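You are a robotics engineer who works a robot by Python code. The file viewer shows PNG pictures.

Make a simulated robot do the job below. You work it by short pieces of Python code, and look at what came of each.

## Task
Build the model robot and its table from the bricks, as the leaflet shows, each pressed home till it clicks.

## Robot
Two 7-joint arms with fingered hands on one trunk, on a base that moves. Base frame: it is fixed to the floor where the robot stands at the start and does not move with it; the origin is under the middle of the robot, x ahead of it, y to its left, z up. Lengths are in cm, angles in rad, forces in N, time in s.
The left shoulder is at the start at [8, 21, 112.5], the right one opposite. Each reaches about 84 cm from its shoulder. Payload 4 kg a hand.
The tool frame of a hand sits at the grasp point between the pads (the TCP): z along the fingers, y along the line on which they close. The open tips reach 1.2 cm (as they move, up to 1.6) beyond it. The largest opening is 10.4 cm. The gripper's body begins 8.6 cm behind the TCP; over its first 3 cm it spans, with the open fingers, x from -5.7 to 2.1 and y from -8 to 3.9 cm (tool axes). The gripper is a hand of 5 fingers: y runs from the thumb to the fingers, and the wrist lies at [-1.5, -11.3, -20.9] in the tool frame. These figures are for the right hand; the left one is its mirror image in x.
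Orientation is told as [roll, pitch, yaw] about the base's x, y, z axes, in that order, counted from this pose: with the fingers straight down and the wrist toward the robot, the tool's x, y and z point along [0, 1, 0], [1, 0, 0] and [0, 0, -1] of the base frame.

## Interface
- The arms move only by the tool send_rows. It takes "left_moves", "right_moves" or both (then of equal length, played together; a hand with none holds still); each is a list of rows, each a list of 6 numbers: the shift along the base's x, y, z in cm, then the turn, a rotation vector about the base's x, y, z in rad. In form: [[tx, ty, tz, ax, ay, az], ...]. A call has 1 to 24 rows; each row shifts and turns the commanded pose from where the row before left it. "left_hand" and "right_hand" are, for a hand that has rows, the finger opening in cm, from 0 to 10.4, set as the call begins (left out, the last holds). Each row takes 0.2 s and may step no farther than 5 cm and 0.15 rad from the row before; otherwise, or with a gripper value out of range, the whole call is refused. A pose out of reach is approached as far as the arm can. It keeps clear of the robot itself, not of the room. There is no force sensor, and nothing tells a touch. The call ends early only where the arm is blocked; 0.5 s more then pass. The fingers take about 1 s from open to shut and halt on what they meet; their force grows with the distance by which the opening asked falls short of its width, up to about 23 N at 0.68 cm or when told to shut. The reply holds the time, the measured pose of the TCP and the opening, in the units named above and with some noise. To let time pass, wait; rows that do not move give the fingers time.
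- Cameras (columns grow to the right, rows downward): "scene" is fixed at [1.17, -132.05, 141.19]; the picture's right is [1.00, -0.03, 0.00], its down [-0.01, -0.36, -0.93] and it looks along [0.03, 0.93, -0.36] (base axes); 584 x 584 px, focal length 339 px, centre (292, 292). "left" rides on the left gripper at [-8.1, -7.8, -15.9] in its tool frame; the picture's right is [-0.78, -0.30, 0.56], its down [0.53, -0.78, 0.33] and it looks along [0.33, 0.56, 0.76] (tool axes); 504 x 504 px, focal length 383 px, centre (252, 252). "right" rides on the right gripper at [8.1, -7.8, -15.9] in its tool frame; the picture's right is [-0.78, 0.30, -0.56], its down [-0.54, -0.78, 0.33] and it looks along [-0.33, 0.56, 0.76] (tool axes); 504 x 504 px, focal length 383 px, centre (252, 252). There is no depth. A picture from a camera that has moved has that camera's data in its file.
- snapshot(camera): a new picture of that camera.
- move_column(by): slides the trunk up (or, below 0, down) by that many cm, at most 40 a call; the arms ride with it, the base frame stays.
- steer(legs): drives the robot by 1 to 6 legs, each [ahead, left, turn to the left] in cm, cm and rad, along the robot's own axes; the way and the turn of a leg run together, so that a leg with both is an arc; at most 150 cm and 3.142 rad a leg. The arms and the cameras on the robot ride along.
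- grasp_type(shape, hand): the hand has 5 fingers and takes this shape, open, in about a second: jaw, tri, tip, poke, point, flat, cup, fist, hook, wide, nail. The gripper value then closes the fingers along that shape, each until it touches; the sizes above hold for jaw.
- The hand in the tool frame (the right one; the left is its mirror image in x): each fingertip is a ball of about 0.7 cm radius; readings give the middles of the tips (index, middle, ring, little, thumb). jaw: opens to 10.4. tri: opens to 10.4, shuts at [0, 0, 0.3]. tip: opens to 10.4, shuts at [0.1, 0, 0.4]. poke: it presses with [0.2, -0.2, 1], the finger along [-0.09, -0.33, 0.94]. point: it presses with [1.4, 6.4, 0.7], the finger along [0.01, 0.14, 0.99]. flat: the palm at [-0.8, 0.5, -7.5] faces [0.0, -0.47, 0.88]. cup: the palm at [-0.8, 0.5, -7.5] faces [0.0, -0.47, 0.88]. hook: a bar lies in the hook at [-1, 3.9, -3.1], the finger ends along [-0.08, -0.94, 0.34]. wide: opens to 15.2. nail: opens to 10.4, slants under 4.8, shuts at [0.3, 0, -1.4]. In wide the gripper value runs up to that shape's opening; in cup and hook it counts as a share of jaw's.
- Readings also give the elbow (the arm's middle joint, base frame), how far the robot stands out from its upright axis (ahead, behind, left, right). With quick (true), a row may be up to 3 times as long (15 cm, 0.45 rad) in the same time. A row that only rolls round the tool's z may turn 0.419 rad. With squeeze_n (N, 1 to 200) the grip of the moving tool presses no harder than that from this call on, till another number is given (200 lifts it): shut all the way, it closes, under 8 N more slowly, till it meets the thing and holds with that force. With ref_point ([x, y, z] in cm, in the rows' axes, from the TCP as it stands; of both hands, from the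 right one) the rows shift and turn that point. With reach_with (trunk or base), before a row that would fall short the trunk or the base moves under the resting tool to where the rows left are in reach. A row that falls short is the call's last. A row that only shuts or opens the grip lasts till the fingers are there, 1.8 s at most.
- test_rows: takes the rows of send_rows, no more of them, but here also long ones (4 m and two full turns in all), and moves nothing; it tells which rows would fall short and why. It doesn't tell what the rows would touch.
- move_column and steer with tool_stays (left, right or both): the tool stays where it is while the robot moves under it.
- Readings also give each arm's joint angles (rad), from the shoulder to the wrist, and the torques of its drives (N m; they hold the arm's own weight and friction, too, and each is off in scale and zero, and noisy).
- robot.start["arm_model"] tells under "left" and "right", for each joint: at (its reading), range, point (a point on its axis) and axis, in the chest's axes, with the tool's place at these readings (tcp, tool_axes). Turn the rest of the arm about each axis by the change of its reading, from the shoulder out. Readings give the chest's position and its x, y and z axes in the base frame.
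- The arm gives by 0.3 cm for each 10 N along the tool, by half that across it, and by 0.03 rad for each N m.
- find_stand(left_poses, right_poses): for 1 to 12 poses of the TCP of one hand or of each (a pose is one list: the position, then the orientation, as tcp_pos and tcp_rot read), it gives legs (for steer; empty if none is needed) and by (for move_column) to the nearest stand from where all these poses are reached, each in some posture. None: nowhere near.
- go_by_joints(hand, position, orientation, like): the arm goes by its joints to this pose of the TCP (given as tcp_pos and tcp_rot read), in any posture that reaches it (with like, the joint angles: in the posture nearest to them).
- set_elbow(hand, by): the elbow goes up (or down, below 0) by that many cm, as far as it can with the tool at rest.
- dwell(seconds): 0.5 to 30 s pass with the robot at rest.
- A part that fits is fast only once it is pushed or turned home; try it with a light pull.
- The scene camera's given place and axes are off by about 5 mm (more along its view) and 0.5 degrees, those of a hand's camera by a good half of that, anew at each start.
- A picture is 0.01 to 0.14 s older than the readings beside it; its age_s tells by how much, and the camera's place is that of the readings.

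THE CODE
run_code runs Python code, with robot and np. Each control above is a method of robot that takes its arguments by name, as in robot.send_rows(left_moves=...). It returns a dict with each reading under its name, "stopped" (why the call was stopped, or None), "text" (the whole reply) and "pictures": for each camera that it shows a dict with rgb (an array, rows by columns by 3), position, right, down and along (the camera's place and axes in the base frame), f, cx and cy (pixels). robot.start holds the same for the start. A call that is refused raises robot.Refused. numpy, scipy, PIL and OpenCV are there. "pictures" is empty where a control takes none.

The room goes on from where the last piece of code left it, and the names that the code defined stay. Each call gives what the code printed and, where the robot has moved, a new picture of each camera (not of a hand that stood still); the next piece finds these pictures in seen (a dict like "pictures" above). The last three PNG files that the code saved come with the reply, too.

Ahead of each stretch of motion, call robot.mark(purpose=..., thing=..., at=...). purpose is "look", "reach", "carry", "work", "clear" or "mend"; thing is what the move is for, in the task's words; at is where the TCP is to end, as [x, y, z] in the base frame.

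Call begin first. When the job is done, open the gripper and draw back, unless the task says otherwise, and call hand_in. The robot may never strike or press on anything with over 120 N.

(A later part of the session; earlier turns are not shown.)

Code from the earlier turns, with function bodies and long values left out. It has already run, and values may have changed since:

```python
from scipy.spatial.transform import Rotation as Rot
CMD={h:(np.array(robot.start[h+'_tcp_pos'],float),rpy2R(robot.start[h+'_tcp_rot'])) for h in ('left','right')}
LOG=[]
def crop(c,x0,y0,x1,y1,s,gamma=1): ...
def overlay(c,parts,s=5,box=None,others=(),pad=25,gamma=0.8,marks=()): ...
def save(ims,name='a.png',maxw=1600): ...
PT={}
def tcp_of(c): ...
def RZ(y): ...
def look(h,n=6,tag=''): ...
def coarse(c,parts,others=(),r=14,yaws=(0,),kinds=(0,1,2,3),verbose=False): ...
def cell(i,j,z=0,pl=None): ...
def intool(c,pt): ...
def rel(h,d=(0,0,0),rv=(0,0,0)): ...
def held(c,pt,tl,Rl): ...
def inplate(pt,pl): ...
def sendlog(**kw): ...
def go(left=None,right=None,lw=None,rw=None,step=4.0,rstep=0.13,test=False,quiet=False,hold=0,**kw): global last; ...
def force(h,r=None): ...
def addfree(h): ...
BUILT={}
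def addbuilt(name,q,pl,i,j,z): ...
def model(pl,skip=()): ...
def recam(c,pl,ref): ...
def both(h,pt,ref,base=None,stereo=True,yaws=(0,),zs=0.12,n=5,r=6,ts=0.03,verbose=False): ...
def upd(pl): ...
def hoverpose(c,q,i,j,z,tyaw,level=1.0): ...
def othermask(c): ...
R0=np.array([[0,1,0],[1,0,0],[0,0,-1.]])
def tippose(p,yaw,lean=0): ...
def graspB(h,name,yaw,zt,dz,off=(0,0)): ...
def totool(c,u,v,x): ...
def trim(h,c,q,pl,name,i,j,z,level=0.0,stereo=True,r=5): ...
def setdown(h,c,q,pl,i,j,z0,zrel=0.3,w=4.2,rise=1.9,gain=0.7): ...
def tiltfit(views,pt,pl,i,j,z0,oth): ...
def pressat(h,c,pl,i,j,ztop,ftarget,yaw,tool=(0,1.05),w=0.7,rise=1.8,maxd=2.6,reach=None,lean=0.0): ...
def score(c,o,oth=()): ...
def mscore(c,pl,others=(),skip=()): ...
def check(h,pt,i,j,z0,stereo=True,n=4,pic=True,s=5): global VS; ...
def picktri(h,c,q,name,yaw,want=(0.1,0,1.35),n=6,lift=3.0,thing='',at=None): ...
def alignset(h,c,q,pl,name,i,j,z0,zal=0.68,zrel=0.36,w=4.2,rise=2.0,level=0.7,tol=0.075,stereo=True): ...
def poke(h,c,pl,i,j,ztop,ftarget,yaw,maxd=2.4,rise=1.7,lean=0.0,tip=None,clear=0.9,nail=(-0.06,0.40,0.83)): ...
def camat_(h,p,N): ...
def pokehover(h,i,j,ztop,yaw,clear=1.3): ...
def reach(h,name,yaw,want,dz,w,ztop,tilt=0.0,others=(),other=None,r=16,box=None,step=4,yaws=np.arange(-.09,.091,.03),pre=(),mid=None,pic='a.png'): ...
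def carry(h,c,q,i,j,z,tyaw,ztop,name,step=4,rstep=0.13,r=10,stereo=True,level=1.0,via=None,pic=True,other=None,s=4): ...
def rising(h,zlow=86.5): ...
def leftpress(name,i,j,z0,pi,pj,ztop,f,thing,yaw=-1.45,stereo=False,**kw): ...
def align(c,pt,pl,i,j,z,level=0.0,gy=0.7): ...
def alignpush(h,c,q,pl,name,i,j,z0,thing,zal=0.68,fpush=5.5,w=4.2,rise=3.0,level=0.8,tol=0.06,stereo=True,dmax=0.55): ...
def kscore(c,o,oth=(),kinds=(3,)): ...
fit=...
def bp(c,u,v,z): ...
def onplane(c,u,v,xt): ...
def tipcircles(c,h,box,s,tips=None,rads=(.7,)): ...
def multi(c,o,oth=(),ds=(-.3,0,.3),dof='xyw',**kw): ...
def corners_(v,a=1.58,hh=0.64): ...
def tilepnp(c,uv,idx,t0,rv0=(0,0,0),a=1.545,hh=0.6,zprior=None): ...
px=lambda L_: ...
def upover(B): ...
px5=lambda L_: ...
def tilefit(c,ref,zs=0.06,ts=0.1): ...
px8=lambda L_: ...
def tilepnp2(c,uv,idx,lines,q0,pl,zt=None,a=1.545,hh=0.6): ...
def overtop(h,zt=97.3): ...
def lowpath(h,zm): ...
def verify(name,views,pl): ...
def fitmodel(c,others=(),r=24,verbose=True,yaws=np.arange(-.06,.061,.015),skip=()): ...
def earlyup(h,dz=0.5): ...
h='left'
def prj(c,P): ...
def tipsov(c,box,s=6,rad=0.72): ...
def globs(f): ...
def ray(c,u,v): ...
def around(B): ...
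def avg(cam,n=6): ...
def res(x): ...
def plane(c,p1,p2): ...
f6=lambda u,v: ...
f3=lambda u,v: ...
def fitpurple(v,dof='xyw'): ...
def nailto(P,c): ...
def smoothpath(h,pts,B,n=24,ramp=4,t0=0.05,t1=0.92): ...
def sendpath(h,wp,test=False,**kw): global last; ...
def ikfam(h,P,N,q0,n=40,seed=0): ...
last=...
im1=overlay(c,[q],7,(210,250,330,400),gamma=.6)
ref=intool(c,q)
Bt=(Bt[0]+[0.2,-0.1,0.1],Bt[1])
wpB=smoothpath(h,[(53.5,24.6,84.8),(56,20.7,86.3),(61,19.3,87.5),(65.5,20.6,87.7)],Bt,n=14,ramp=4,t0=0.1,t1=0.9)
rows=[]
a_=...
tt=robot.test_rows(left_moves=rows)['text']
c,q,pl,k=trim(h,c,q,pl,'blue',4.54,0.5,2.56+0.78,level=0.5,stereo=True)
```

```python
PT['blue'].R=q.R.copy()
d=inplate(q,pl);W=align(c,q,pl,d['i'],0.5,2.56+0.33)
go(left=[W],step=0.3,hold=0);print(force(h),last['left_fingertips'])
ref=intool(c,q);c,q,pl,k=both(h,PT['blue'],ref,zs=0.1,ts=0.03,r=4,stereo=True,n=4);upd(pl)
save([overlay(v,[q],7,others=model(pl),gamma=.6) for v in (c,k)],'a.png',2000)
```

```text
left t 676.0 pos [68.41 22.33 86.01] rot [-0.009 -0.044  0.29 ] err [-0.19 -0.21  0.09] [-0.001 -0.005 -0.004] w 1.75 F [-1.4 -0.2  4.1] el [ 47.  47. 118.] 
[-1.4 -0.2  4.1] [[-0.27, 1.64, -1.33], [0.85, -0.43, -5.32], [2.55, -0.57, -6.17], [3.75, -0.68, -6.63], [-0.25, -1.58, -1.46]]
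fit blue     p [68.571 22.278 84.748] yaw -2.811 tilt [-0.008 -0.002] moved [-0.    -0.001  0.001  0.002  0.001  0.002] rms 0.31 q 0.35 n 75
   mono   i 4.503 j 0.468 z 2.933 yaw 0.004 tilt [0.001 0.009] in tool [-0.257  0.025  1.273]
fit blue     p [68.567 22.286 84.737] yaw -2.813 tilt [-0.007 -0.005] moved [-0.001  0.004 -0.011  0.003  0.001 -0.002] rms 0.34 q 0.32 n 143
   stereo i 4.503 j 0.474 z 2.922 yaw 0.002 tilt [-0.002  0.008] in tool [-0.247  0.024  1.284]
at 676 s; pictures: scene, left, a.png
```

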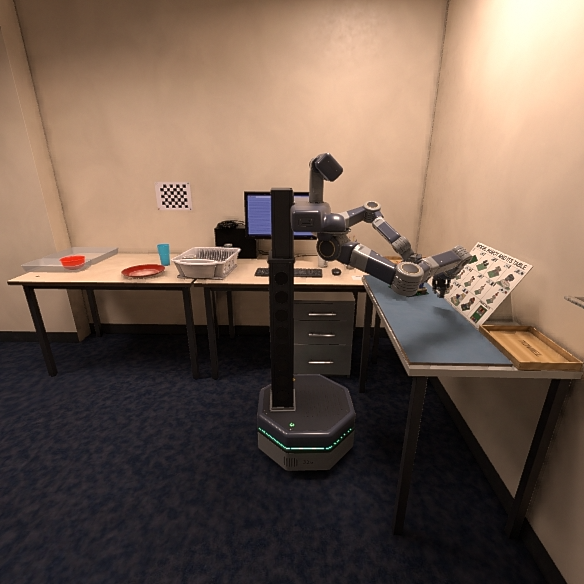

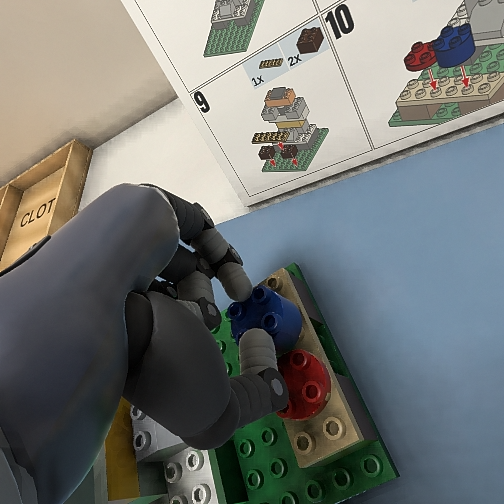

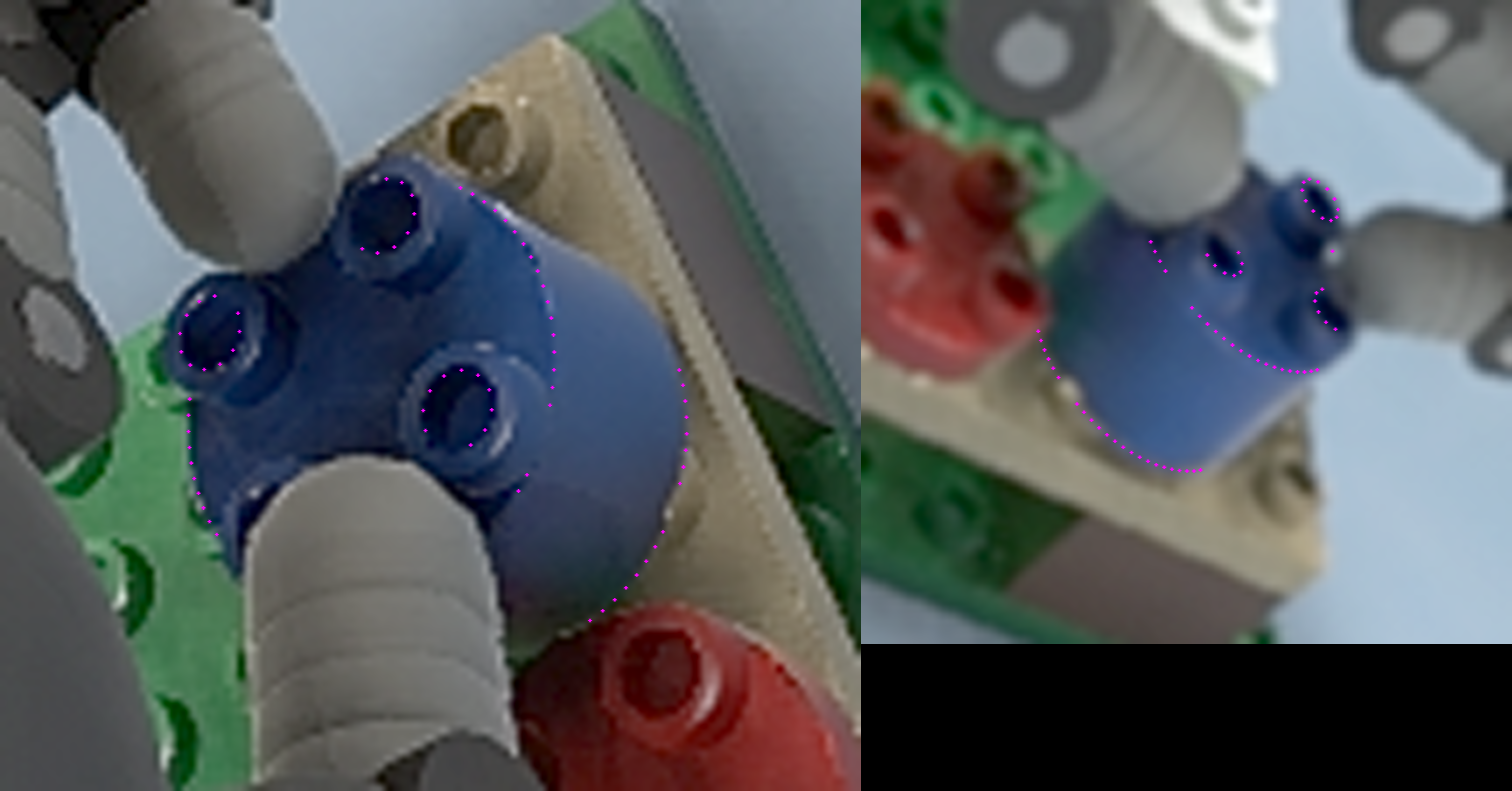

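```python
PT['blue']=q.copy()
robot.mark(purpose='clear',thing='blue round brick',at=[68.4,22.4,89.0])
go(left=[rel(h,(0,0,0.08))],lw=2.5,squeeze_n=200,step=0.3)
go(left=[rel(h,(0,0,0.8)),(CMD[h][0]+[0,0,3.1],RZ(0.33))],step=1.1)
c,q,pl,z_=check(h,PT['blue'],4.5,0.5,2.56,stereo=True,s=7);print(z_)
if z_<0.45:
    PT['blue']=q.copy()
    robot.mark(purpose='work',thing='blue round brick',at=[float(v) for v in cell(4.5,0.5,5.6)])
    last=robot.grasp_type(shape='poke',hand='left')
    go(left=[pokehover(h,4.6,0.5,4.81,0.33,clear=0.9)],step=0.6,hold=1);print(last['left_fingertips']);addfree(h)
    addbuilt('blue',q,pl,4.5,0.5,2.56+0.33)
    cl=look(h,4);pll=fitmodel(cl,[]);upd(pll)
    p,M=tcp_of(cl);nn=p+M@(np.array(last['left_fingertips'][0])+[0.06,0.40,0.83]);print('nail',nn,'aim',cell(4.57,0.5,4.81,pll))
    save([overlay(cl,model(pll),4,(150,200,420,504),gamma=.7)],'b.png',2000);del BUILT['blue']
```

```text
left t 677.0 pos [68.35 22.45 85.95] rot [-0.009 -0.044  0.29 ] err [-0.25 -0.09 -0.05] [-0.001 -0.005 -0.004] w 2.37 F [0.5 0.1 0.8] el [ 48.  47. 118.] 
left t 678.3 pos [68.35 22.67 88.94] rot [-0.002  0.002  0.322] err [-0.25  0.13 -0.16] [-0.003  0.001 -0.008] w 2.54 F [-0.1  0.2  0. ] el [ 47.  47. 120.] 
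   base(right) [64.66 27.67 81.22] yaw 1.899 score [np.float64(0.4), np.float64(0.4), np.float64(0.4)]
   base(left) [64.74 27.72 81.25] yaw 1.899 score [np.float64(0.42), np.float64(0.42), np.float64(0.42)]
fit blue     p [68.338 22.132 84.747] yaw -2.813 tilt [-0.015  0.023] moved [-0.017 -0.001 -0.013 -0.023 -0.017 -0.   ] rms 0.33 q 0.34 n 208
    i 4.500 j 0.470 z 2.908 yaw 0.000 tilt [0.027 0.009] 
    corners {'i5.5 j1.5': 0.32, 'i5.5 j-0.5': 0.41, 'i3.5 j1.5': 0.29, 'i3.5 j-0.5': 0.38}
0.34799999999999986
left t 680.6 pos [67.92 22.25 88.57] rot [-0.002  0.002  0.322] err [-0.21 -0.   -0.15] [-0.003  0.001 -0.008] w 0.0 F [ 0.1 -0.2  0.4] el [ 47.  47. 120.] 
[[-0.21, 0.07, 0.26], [0.9, -0.43, -4.74], [2.45, -0.65, -5.46], [3.7, -0.87, -6.15], [-0.71, -0.23, -4.11]]
   base(left) [64.87 27.71 81.17] yaw 1.896 score [np.float64(0.37), np.float64(0.37), np.float64(0.37)]
nail [68.426 22.285 87.575] aim [68.537 22.192 86.572]
at 681 s; pictures: scene, left, a.png, b.png
```

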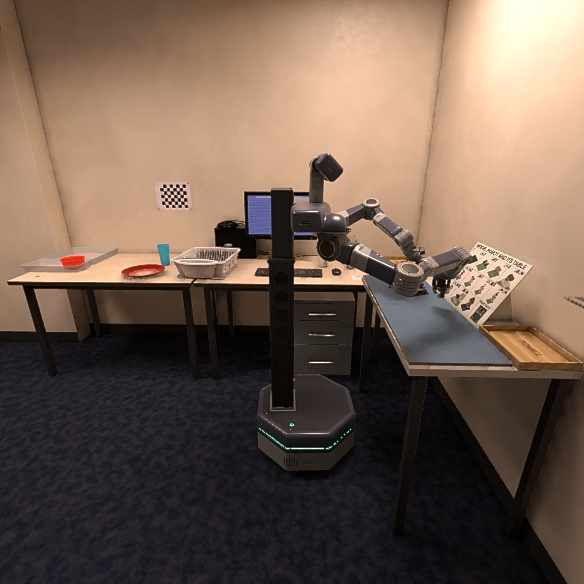

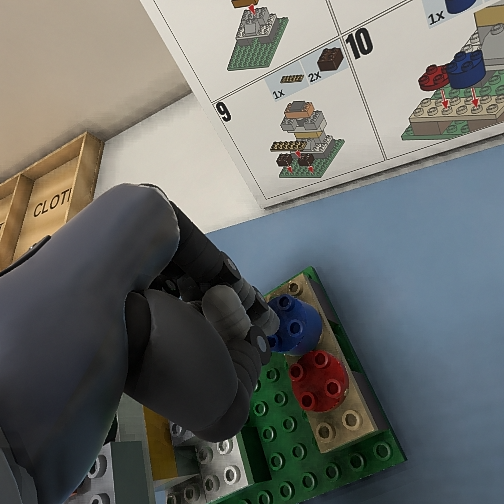

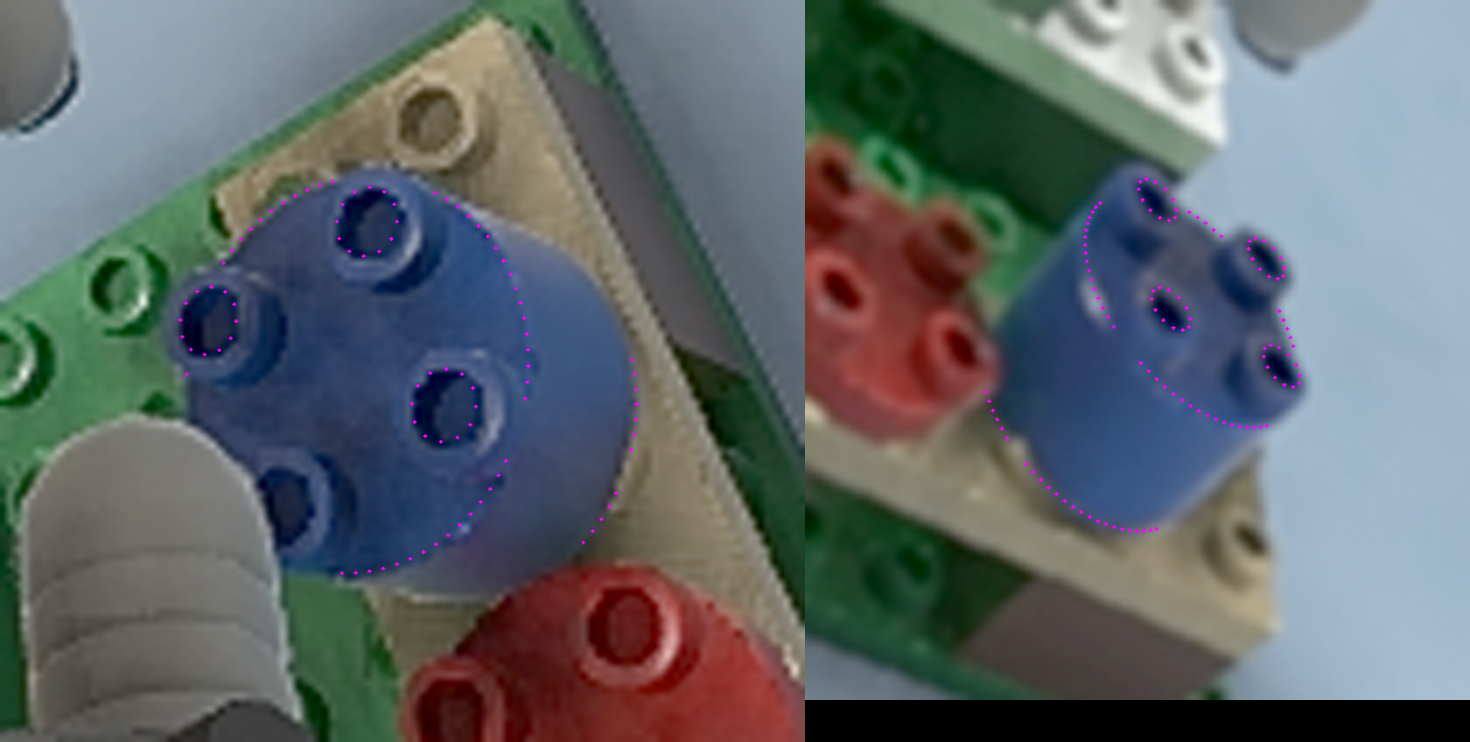

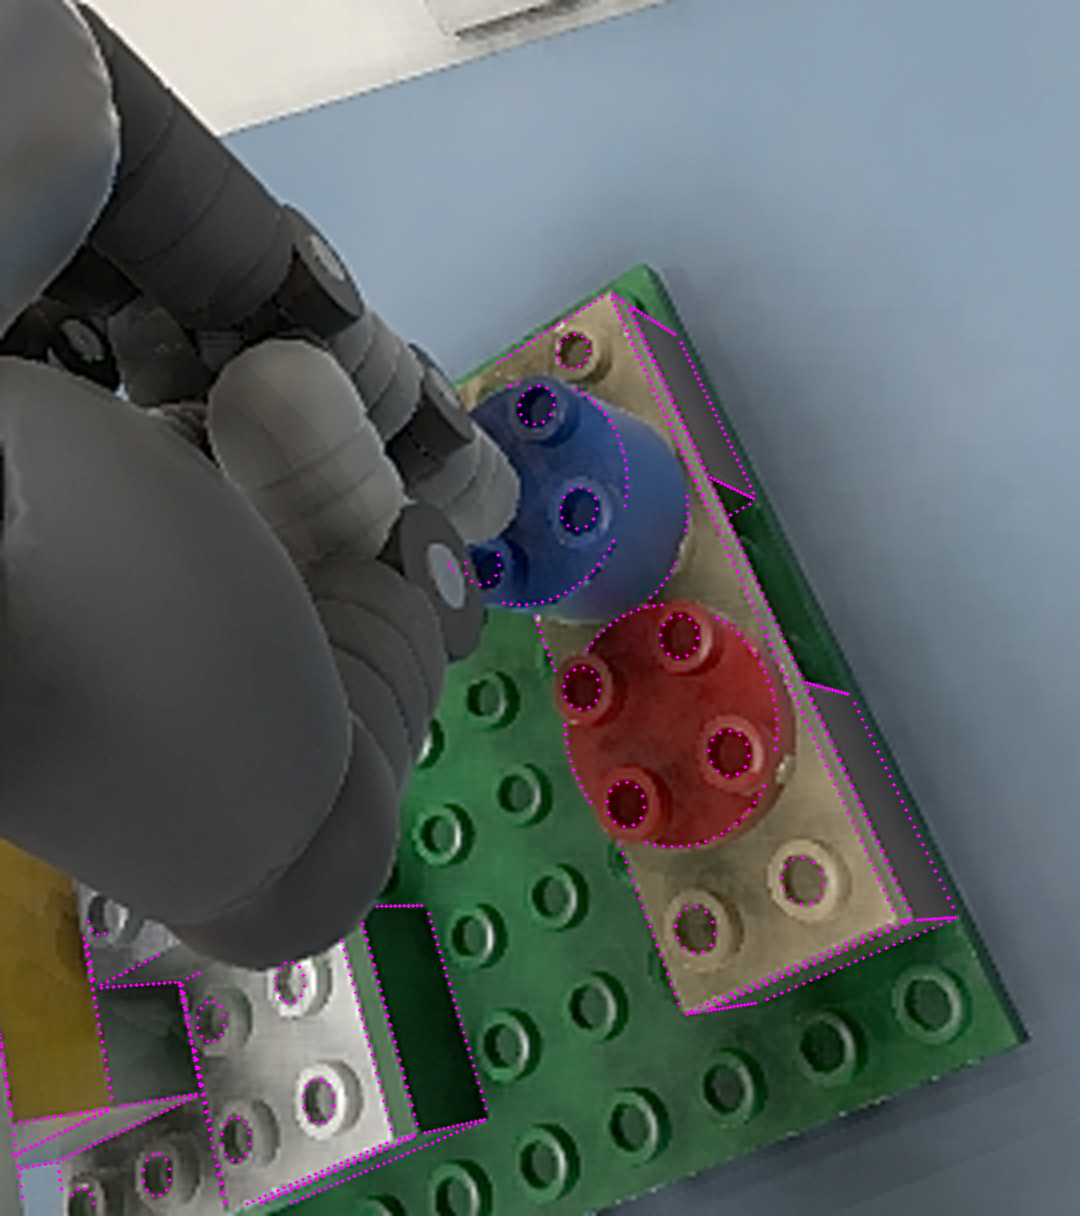

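```python
poke('left',cl,pll,4.57,0.5,4.81,18,0.33,clear=0.6,rise=3.0)
c,q,pl,z_=check(h,PT['blue'],4.5,0.5,2.56,stereo=True,s=7);print(z_)
```

```text
tip [-0.21, 0.07, 0.26]
    (0.55, 87.55, [1.4, -0.4, 8.1], [-0.29, -0.05, 0.27])
    (1.12, 87.47, [0.1, 1.8, 15.6], [-0.34, -0.25, 0.19])
    (1.32, 87.32, [1.3, 2.2, 18.3], [-0.12, -0.1, 0.3])
left t 685.7 pos [67.94 22.13 90.18] rot [-0.001  0.001  0.328] err [-0.3  -0.02 -0.14] [-0.003  0.001 -0.011] w 0.0 F [ 0.3 -0.2 -0.3] el [ 47.  47. 121.] 
   base(right) [64.65 27.69 81.21] yaw 1.900 score [np.float64(0.4), np.float64(0.4), np.float64(0.4)]
   base(left) [64.85 27.79 81.22] yaw 1.898 score [np.float64(0.38), np.float64(0.38), np.float64(0.38)]
fit blue     p [68.488 22.29  84.343] yaw -2.815 tilt [-0.025 -0.029] moved [ 0.003 -0.001 -0.024  0.028 -0.028 -0.   ] rms 0.34 q 0.36 n 178
    i 4.544 j 0.519 z 2.537 yaw -0.000 tilt [-0.017  0.035] 
    corners {'i5.5 j1.5': 0.06, 'i5.5 j-0.5': 0.01, 'i3.5 j1.5': -0.05, 'i3.5 j-0.5': -0.11}
-0.02300000000000013
at 686 s; pictures: scene, left, a.png
```

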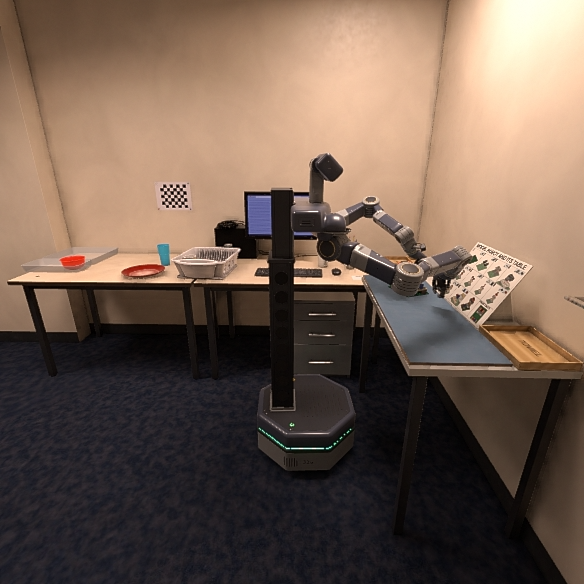

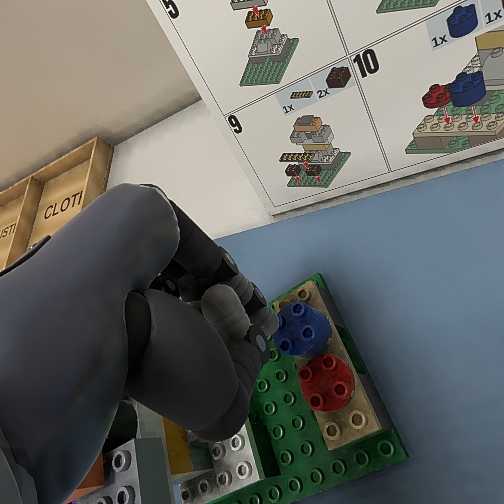

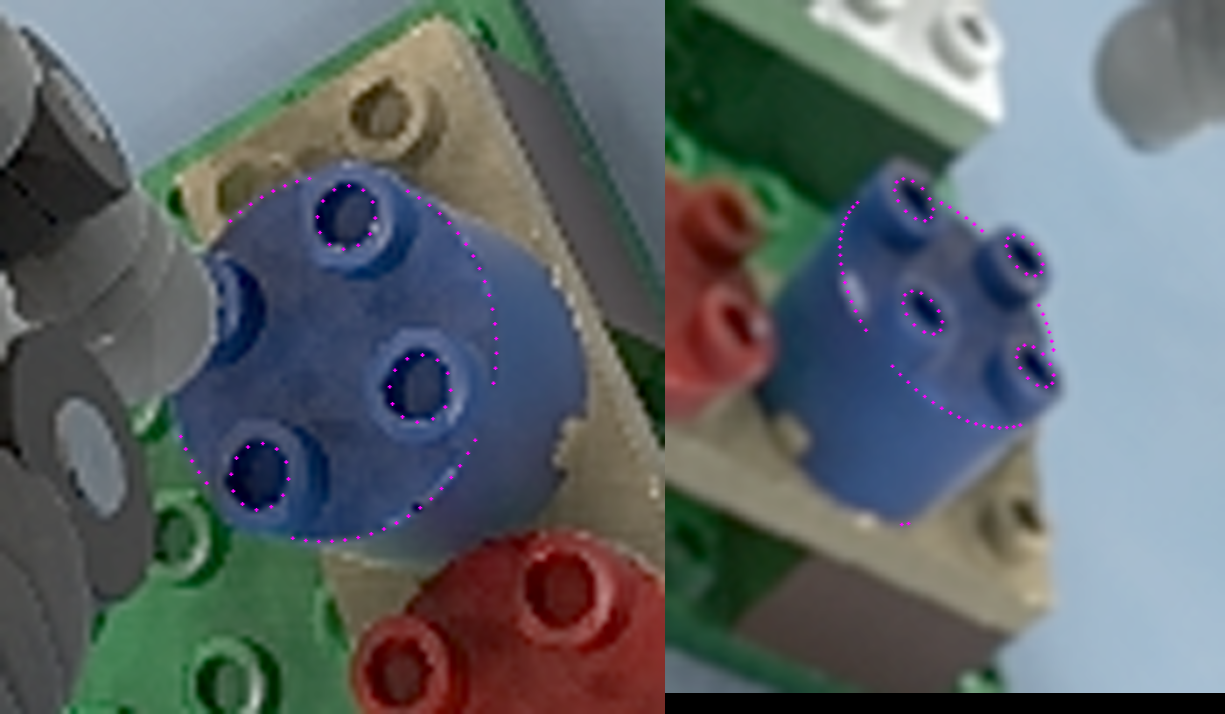

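```python
addbuilt('blue',q,pl,4.5,0.5,2.56)
cR=look('right',8);cR['mask']=othermask(cR);pR=fitmodel(cR,[]);cL=look('left',8);pL=fitmodel(cL,[])
save([overlay(cR,model(pR),7,(170,0,330,175),gamma=.7),overlay(cL,model(pL),6,(255,260,405,480),gamma=.7)],'a.png',2000)
side=[v for v in LOG if v['h']=='left' and abs(tcp_of(v)[0][0]-52.8)<0.6 and abs(tcp_of(v)[0][1]-27.7)<0.8][0]
pS=fitmodel(side,[],skip=('blue',));save([crop(side,130,0,504,280,5,gamma=.7)],'b.png',2000)
save([crop(LOG[348],190,0,470,165,6,gamma=.7)],'c.png',2000)
```

```text
base(right) [64.65 27.69 81.22] yaw 1.900 score [np.float64(0.4), np.float64(0.4), np.float64(0.4)]
   base(left) [64.85 27.79 81.22] yaw 1.898 score [np.float64(0.38), np.float64(0.38), np.float64(0.38)]
   base(left) [64.94 27.97 81.24] yaw 1.895 score [np.float64(0.41), np.float64(0.41), np.float64(0.41)]
at 686 s; pictures: b.png, c.png
```

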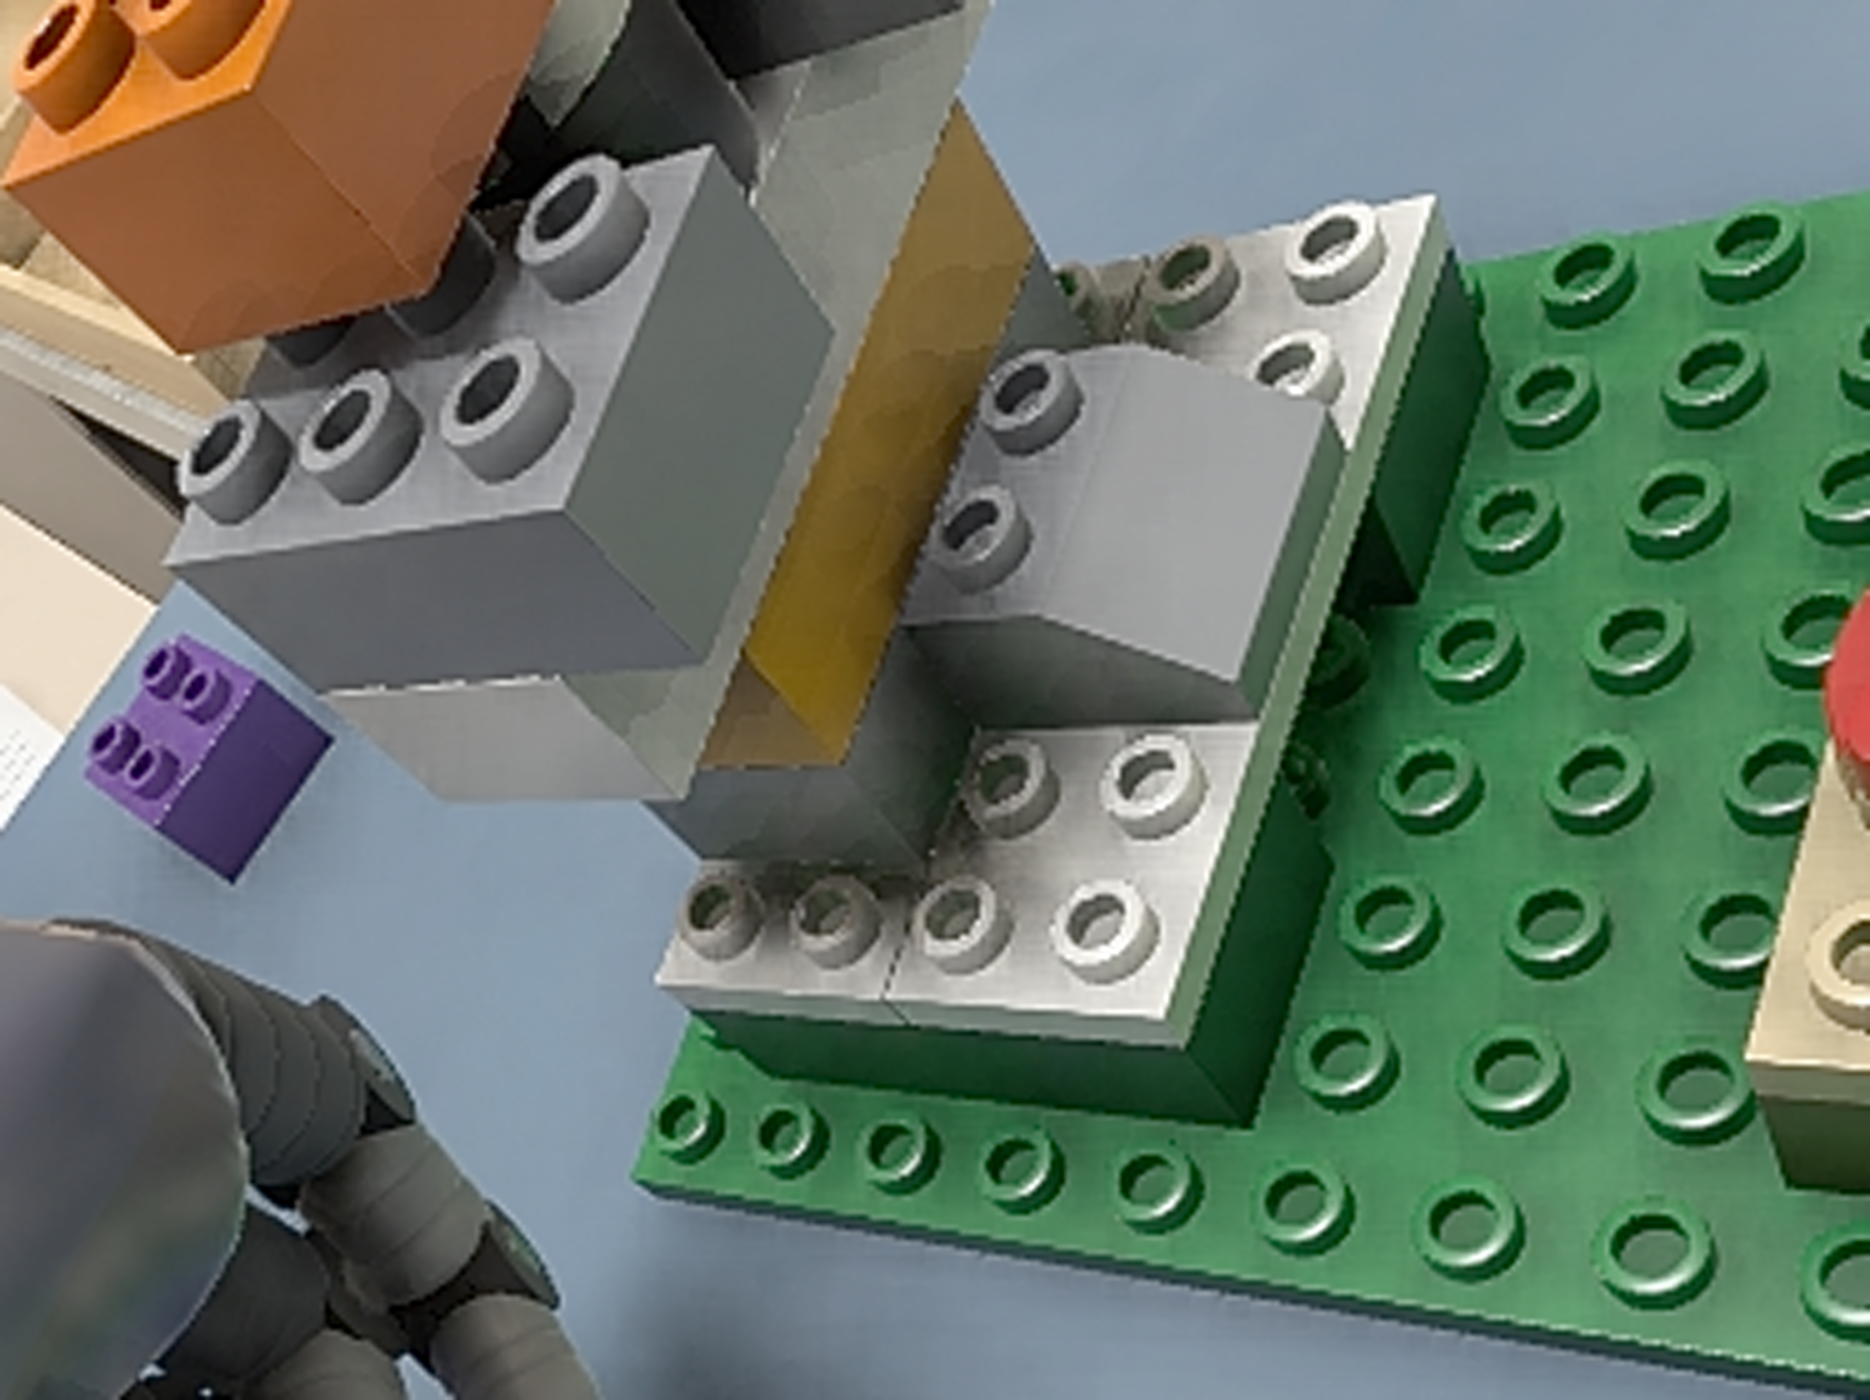

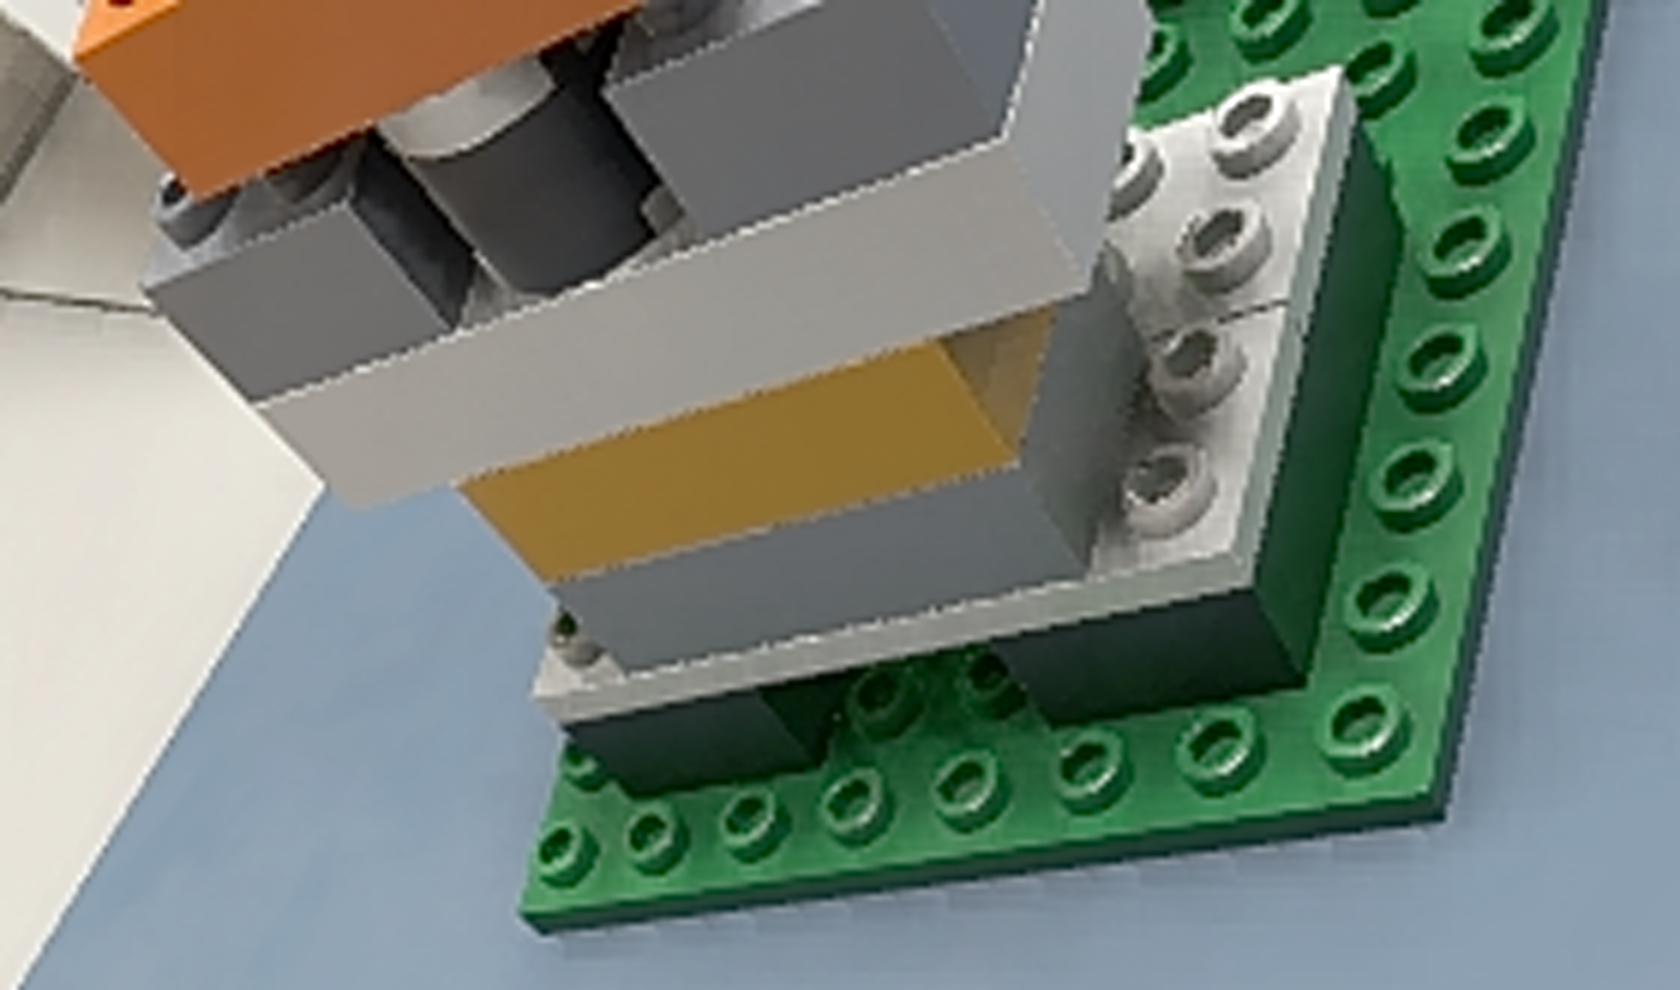

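```python
save([overlay(cR,model(pR),8,(175,10,335,175),gamma=.7)],'a.png',2000)
save([overlay(cL,model(pL),7,(255,260,415,480),gamma=.7)],'b.png',2000)
vs=[cL,recam(cR,pR,pL)]
for nm_ in ('blue','red','tan','brownA','brownB'):
    try: verify(nm_,vs,pL)
    except Exception as e: print(nm_,e)
```

```text
blue
fit blue     p [68.487 22.288 84.344] yaw -2.815 tilt [-0.025 -0.028] moved [ 0.003 -0.001 -0.024  0.027 -0.027 -0.   ] rms 0.34 q 0.36 n 178
    i 4.543 j 0.519 z 2.538 yaw -0.000 tilt [-0.017  0.034] 
    corners {'i5.5 j1.5': 0.06, 'i5.5 j-0.5': 0.01, 'i3.5 j1.5': -0.05, 'i3.5 j-0.5': -0.1}
red
fit red      p [65.403 21.206 84.372] yaw 0.326 tilt [ 0.006 -0.037] moved [-0.008  0.009 -0.    -0.02  -0.016 -0.001] rms 0.33 q 0.40 n 205
    i 2.500 j 0.497 z 2.559 yaw -0.001 tilt [-0.036  0.009] 
    corners {'i1.5 j-0.5': -0.07, 'i1.5 j1.5': 0.04, 'i3.5 j-0.5': -0.04, 'i3.5 j1.5': 0.07}
tan
fit tan      p [66.907 21.718 83.735] yaw 0.327 tilt [-0.    -0.001] moved [-0.01  -0.006  0.006 -0.    -0.003 -0.   ] rms 0.27 q 0.41 n 596
    i 3.494 j 0.498 z 1.926 yaw -0.000 tilt [0.001 0.003] 
    corners {'i0.5 j-0.5': -0.01, 'i0.5 j1.5': -0.01, 'i6.5 j-0.5': 0.02, 'i6.5 j1.5': 0.02}
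brownA
fit brownA   p [69.946 22.771 81.832] yaw 1.901 tilt [ 0.003 -0.011] moved [ 0.007 -0.001  0.028  0.01   0.001  0.004] rms 0.18 q 0.44 n 177
    i 5.507 j 0.510 z 0.028 yaw 0.004 tilt [-0.01   0.002] 
    corners {'i6.5 j-0.5': 0.02, 'i4.5 j-0.5': 0.01, 'i6.5 j1.5': 0.05, 'i4.5 j1.5': 0.04}
brownB
fit brownB   p [63.873 20.73  81.86 ] yaw -1.241 tilt [ 0.012 -0.016] moved [0.013 0.003 0.044 0.015 0.01  0.003] rms 0.20 q 0.43 n 284
    i 1.503 j 0.520 z 0.044 yaw 0.003 tilt [-0.017 -0.005] 
    corners {'i0.5 j1.5': 0.08, 'i2.5 j1.5': 0.06, 'i0.5 j-0.5': 0.02, 'i2.5 j-0.5': 0.01}
at 686 s; pictures: a.png, b.png
```

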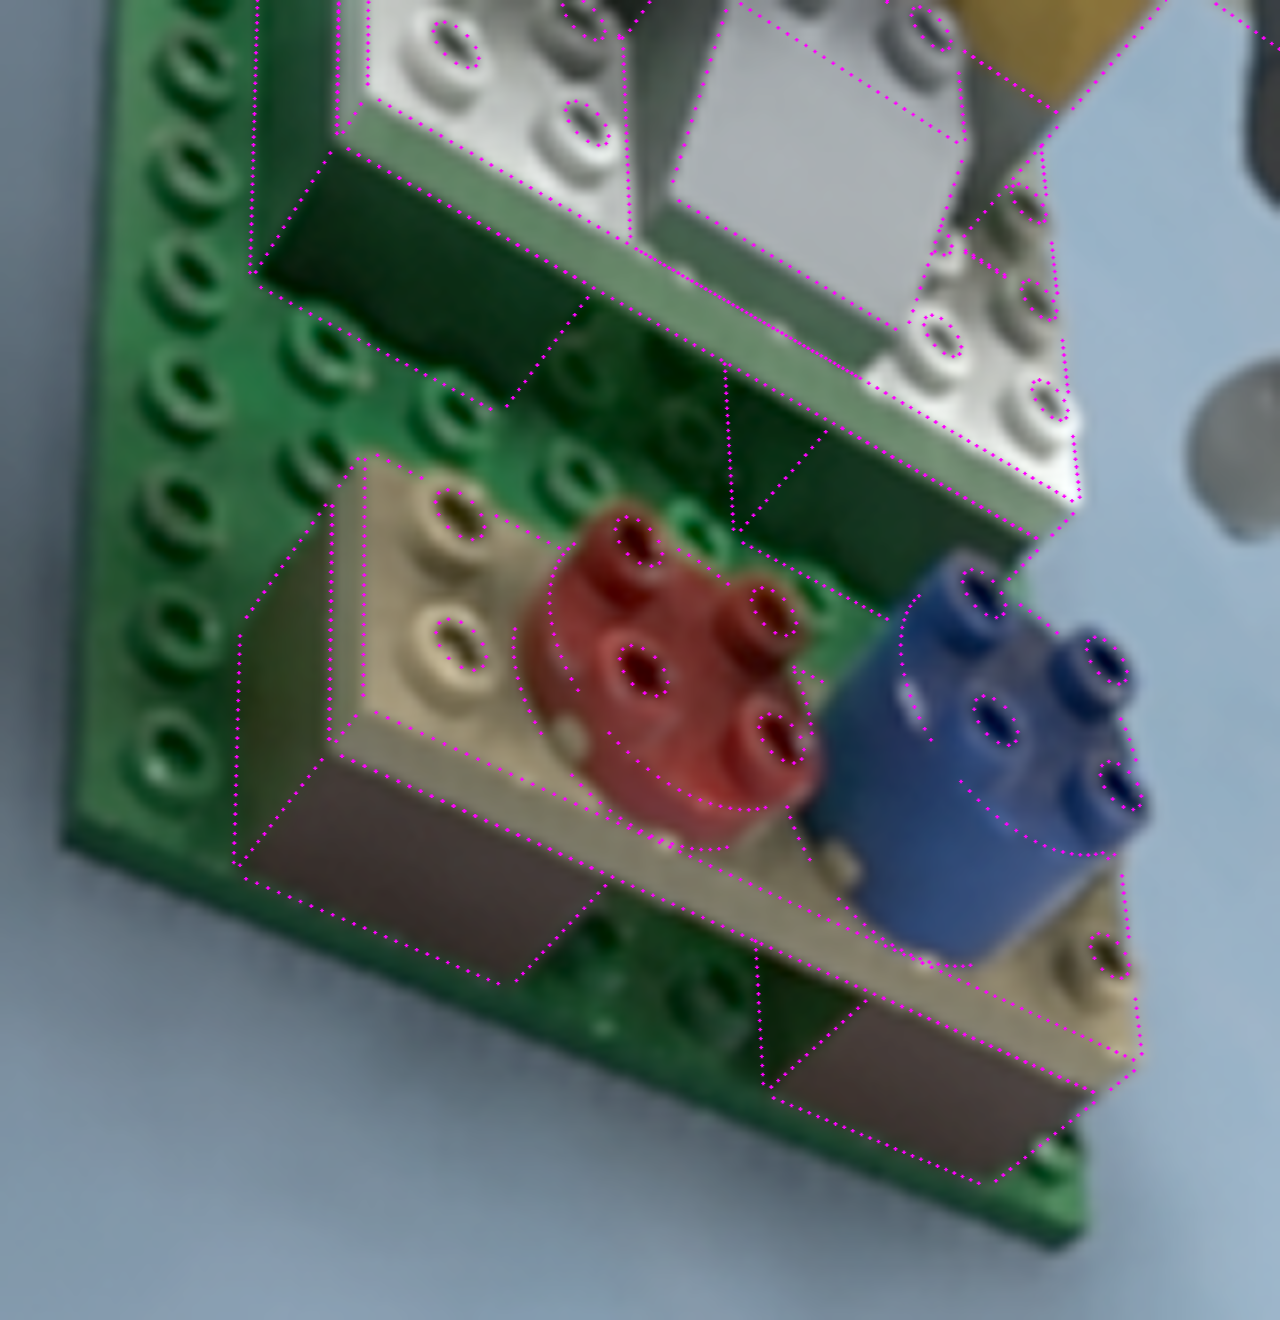

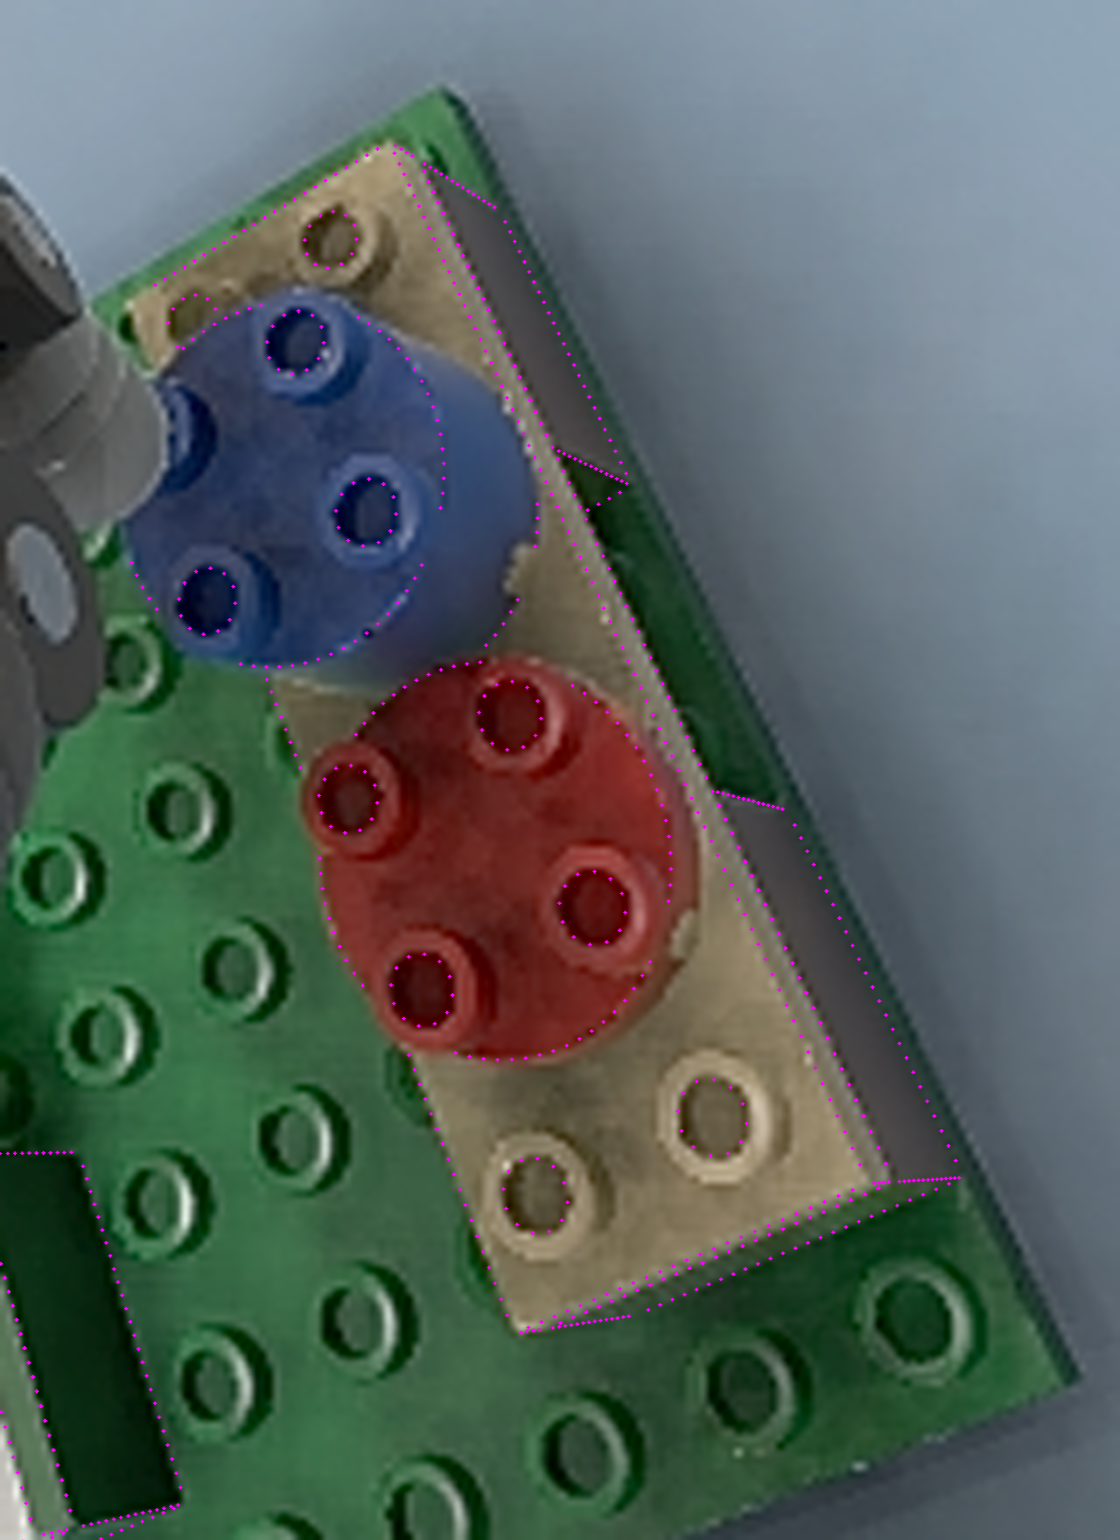

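```python
EL=(np.array([47,36,102.]),RZ(-0.1));ER=(np.array([56,-6,98.]),RZ(1.4))
robot.mark(purpose='clear',thing='model robot and its table',at=[47,36,102])
wl=smoothpath('left',[(66.3,20.8,94),(61,20.3,99.3),(53,26,101.7)],EL,n=11,ramp=2,t0=0.2,t1=0.95)
wr=smoothpath('right',[(65,0.3,91.5)],ER,n=11,ramp=2)
def torows(h,wp):
    rows=[];a_=CMD[h]
    for w in wp: rows.append([float(x) for x in np.r_[w[0]-a_[0],Rot.from_matrix(w[1]@a_[1].T).as_rotvec()]]);a_=w
    return rows
rl,rr=torows('left',wl),torows('right',wr)
tt=robot.test_rows(left_moves=rl,right_moves=rr)['text'];print(tt)
if tt.startswith('every row is in reach'):
    last=sendlog(left_moves=rl,right_moves=rr,right_hand=10.4,squeeze_n=200);CMD['left']=EL;CMD['right']=ER;print(last['stopped'],last['left_tcp_pos'],last['right_tcp_pos'])
    last=robot.grasp_type(shape='jaw',hand='left');print(last['left_grip_width'],last['right_grip_width'])
```

```text
every row is in reach
left fingertips at the last pose, as now bent (base frame): [[46.7, 35.8, 101.6], [46.4, 36.9, 106.6], [46.3, 38.6, 107.4], [46.2, 39.8, 108.0], [46.4, 35.4, 106.0]]
right fingertips at the last pose, as now bent (base frame): [[56.1, -3.3, 99.6], [56.7, -6.1, 102.9], [58.2, -6.7, 103.7], [59.3, -7.0, 104.4], [55.3, -7.9, 99.7]]
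None [46.67, 36.04, 101.81] [55.84, -5.56, 97.95]
9.13 9.26
at 689 s; pictures: scene, right, left
```

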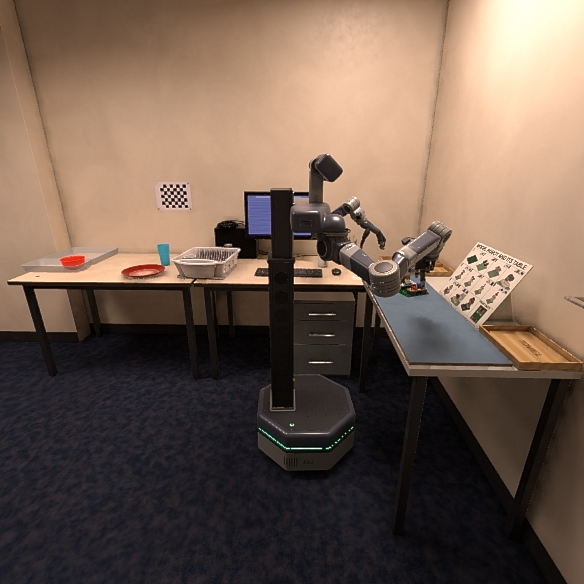

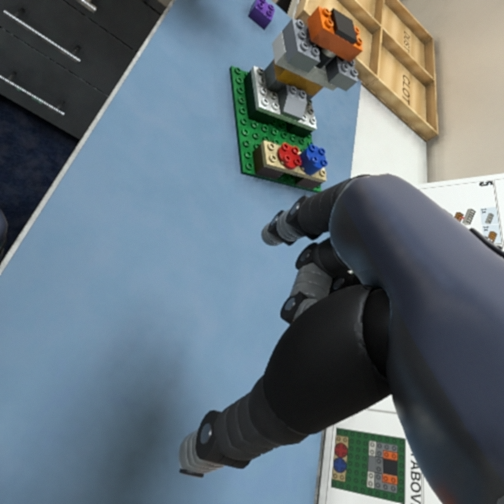

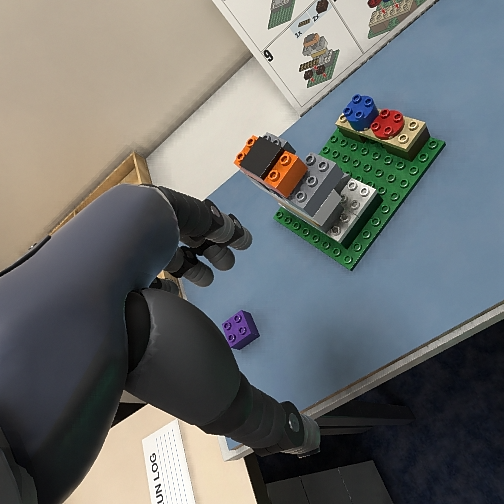

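```python
cL=look('left',10);cR=look('right',10)
pL=fitmodel(cL,[]);pR=fitmodel(cR,[])
save([overlay(cL,model(pL),8,(225,85,455,280),gamma=.7)],'a.png',2000)
save([overlay(cR,model(pR),8,(220,0,370,200),gamma=.7)],'b.png',2000)
save([crop(cR,325,420,425,504,12,gamma=.8)],'c.png',2000)
vs=[cL,recam(cR,pR,pL)]
import io,contextlib
for nm_ in BUILT:
    try:
        with contextlib.redirect_stdout(io.StringIO()): qq=verify(nm_,vs,pL)
        d=inplate(qq,pL);print(nm_,'di %.2f dj %.2f dz %.2f'%(d['i']-BUILT[nm_][0],d['j']-BUILT[nm_][1],d['z']-BUILT[nm_][2]))
    except Exception as e: print(nm_,'n/a',e)
print(fitpurple(cL).p,PT['purple'].p)
```

```text
base(left) [64.86 27.9  81.34] yaw 1.900 score [np.float64(0.47), np.float64(0.47), np.float64(0.47)]
   base(right) [64.84 27.71 81.22] yaw 1.899 score [np.float64(0.43), np.float64(0.43), np.float64(0.43)]
blackB di 0.00 dj 0.00 dz 0.02
blackA di -0.01 dj -0.12 dz -0.28
wplA di 0.00 dj -0.00 dz 0.00
wplB di 0.00 dj 0.03 dz -0.04
gray4 di 0.00 dj 0.04 dz 0.03
slope di 0.02 dj 0.01 dz 0.01
yellow di 0.01 dj 0.03 dz 0.05
white6 di 0.00 dj -0.01 dz 0.06
gray3A di 0.01 dj 0.01 dz -0.00
gray3B di 0.02 dj 0.00 dz -0.01
bround di 0.02 dj 0.01 dz 0.03
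wround di -0.03 dj 0.03 dz 0.12
orange di 0.00 dj -0.01 dz 0.00
tile di -0.00 dj 0.00 dz -0.01
brownB di 0.00 dj -0.00 dz 0.03
brownA di 0.01 dj -0.01 dz 0.02
tan di 0.00 dj -0.00 dz 0.01
red di 0.01 dj -0.00 dz 0.01
blue di 0.03 dj 0.00 dz -0.01
fit purple   p [58.255 47.591 81.301] yaw -1.599 tilt [0. 0.] moved [-0.03  -0.034  0.005] rms 0.15 q 0.58 n 199
[58.255 47.591 81.301] [58.309 47.456 81.301]
at 693 s; pictures: a.png, b.png, c.png
```

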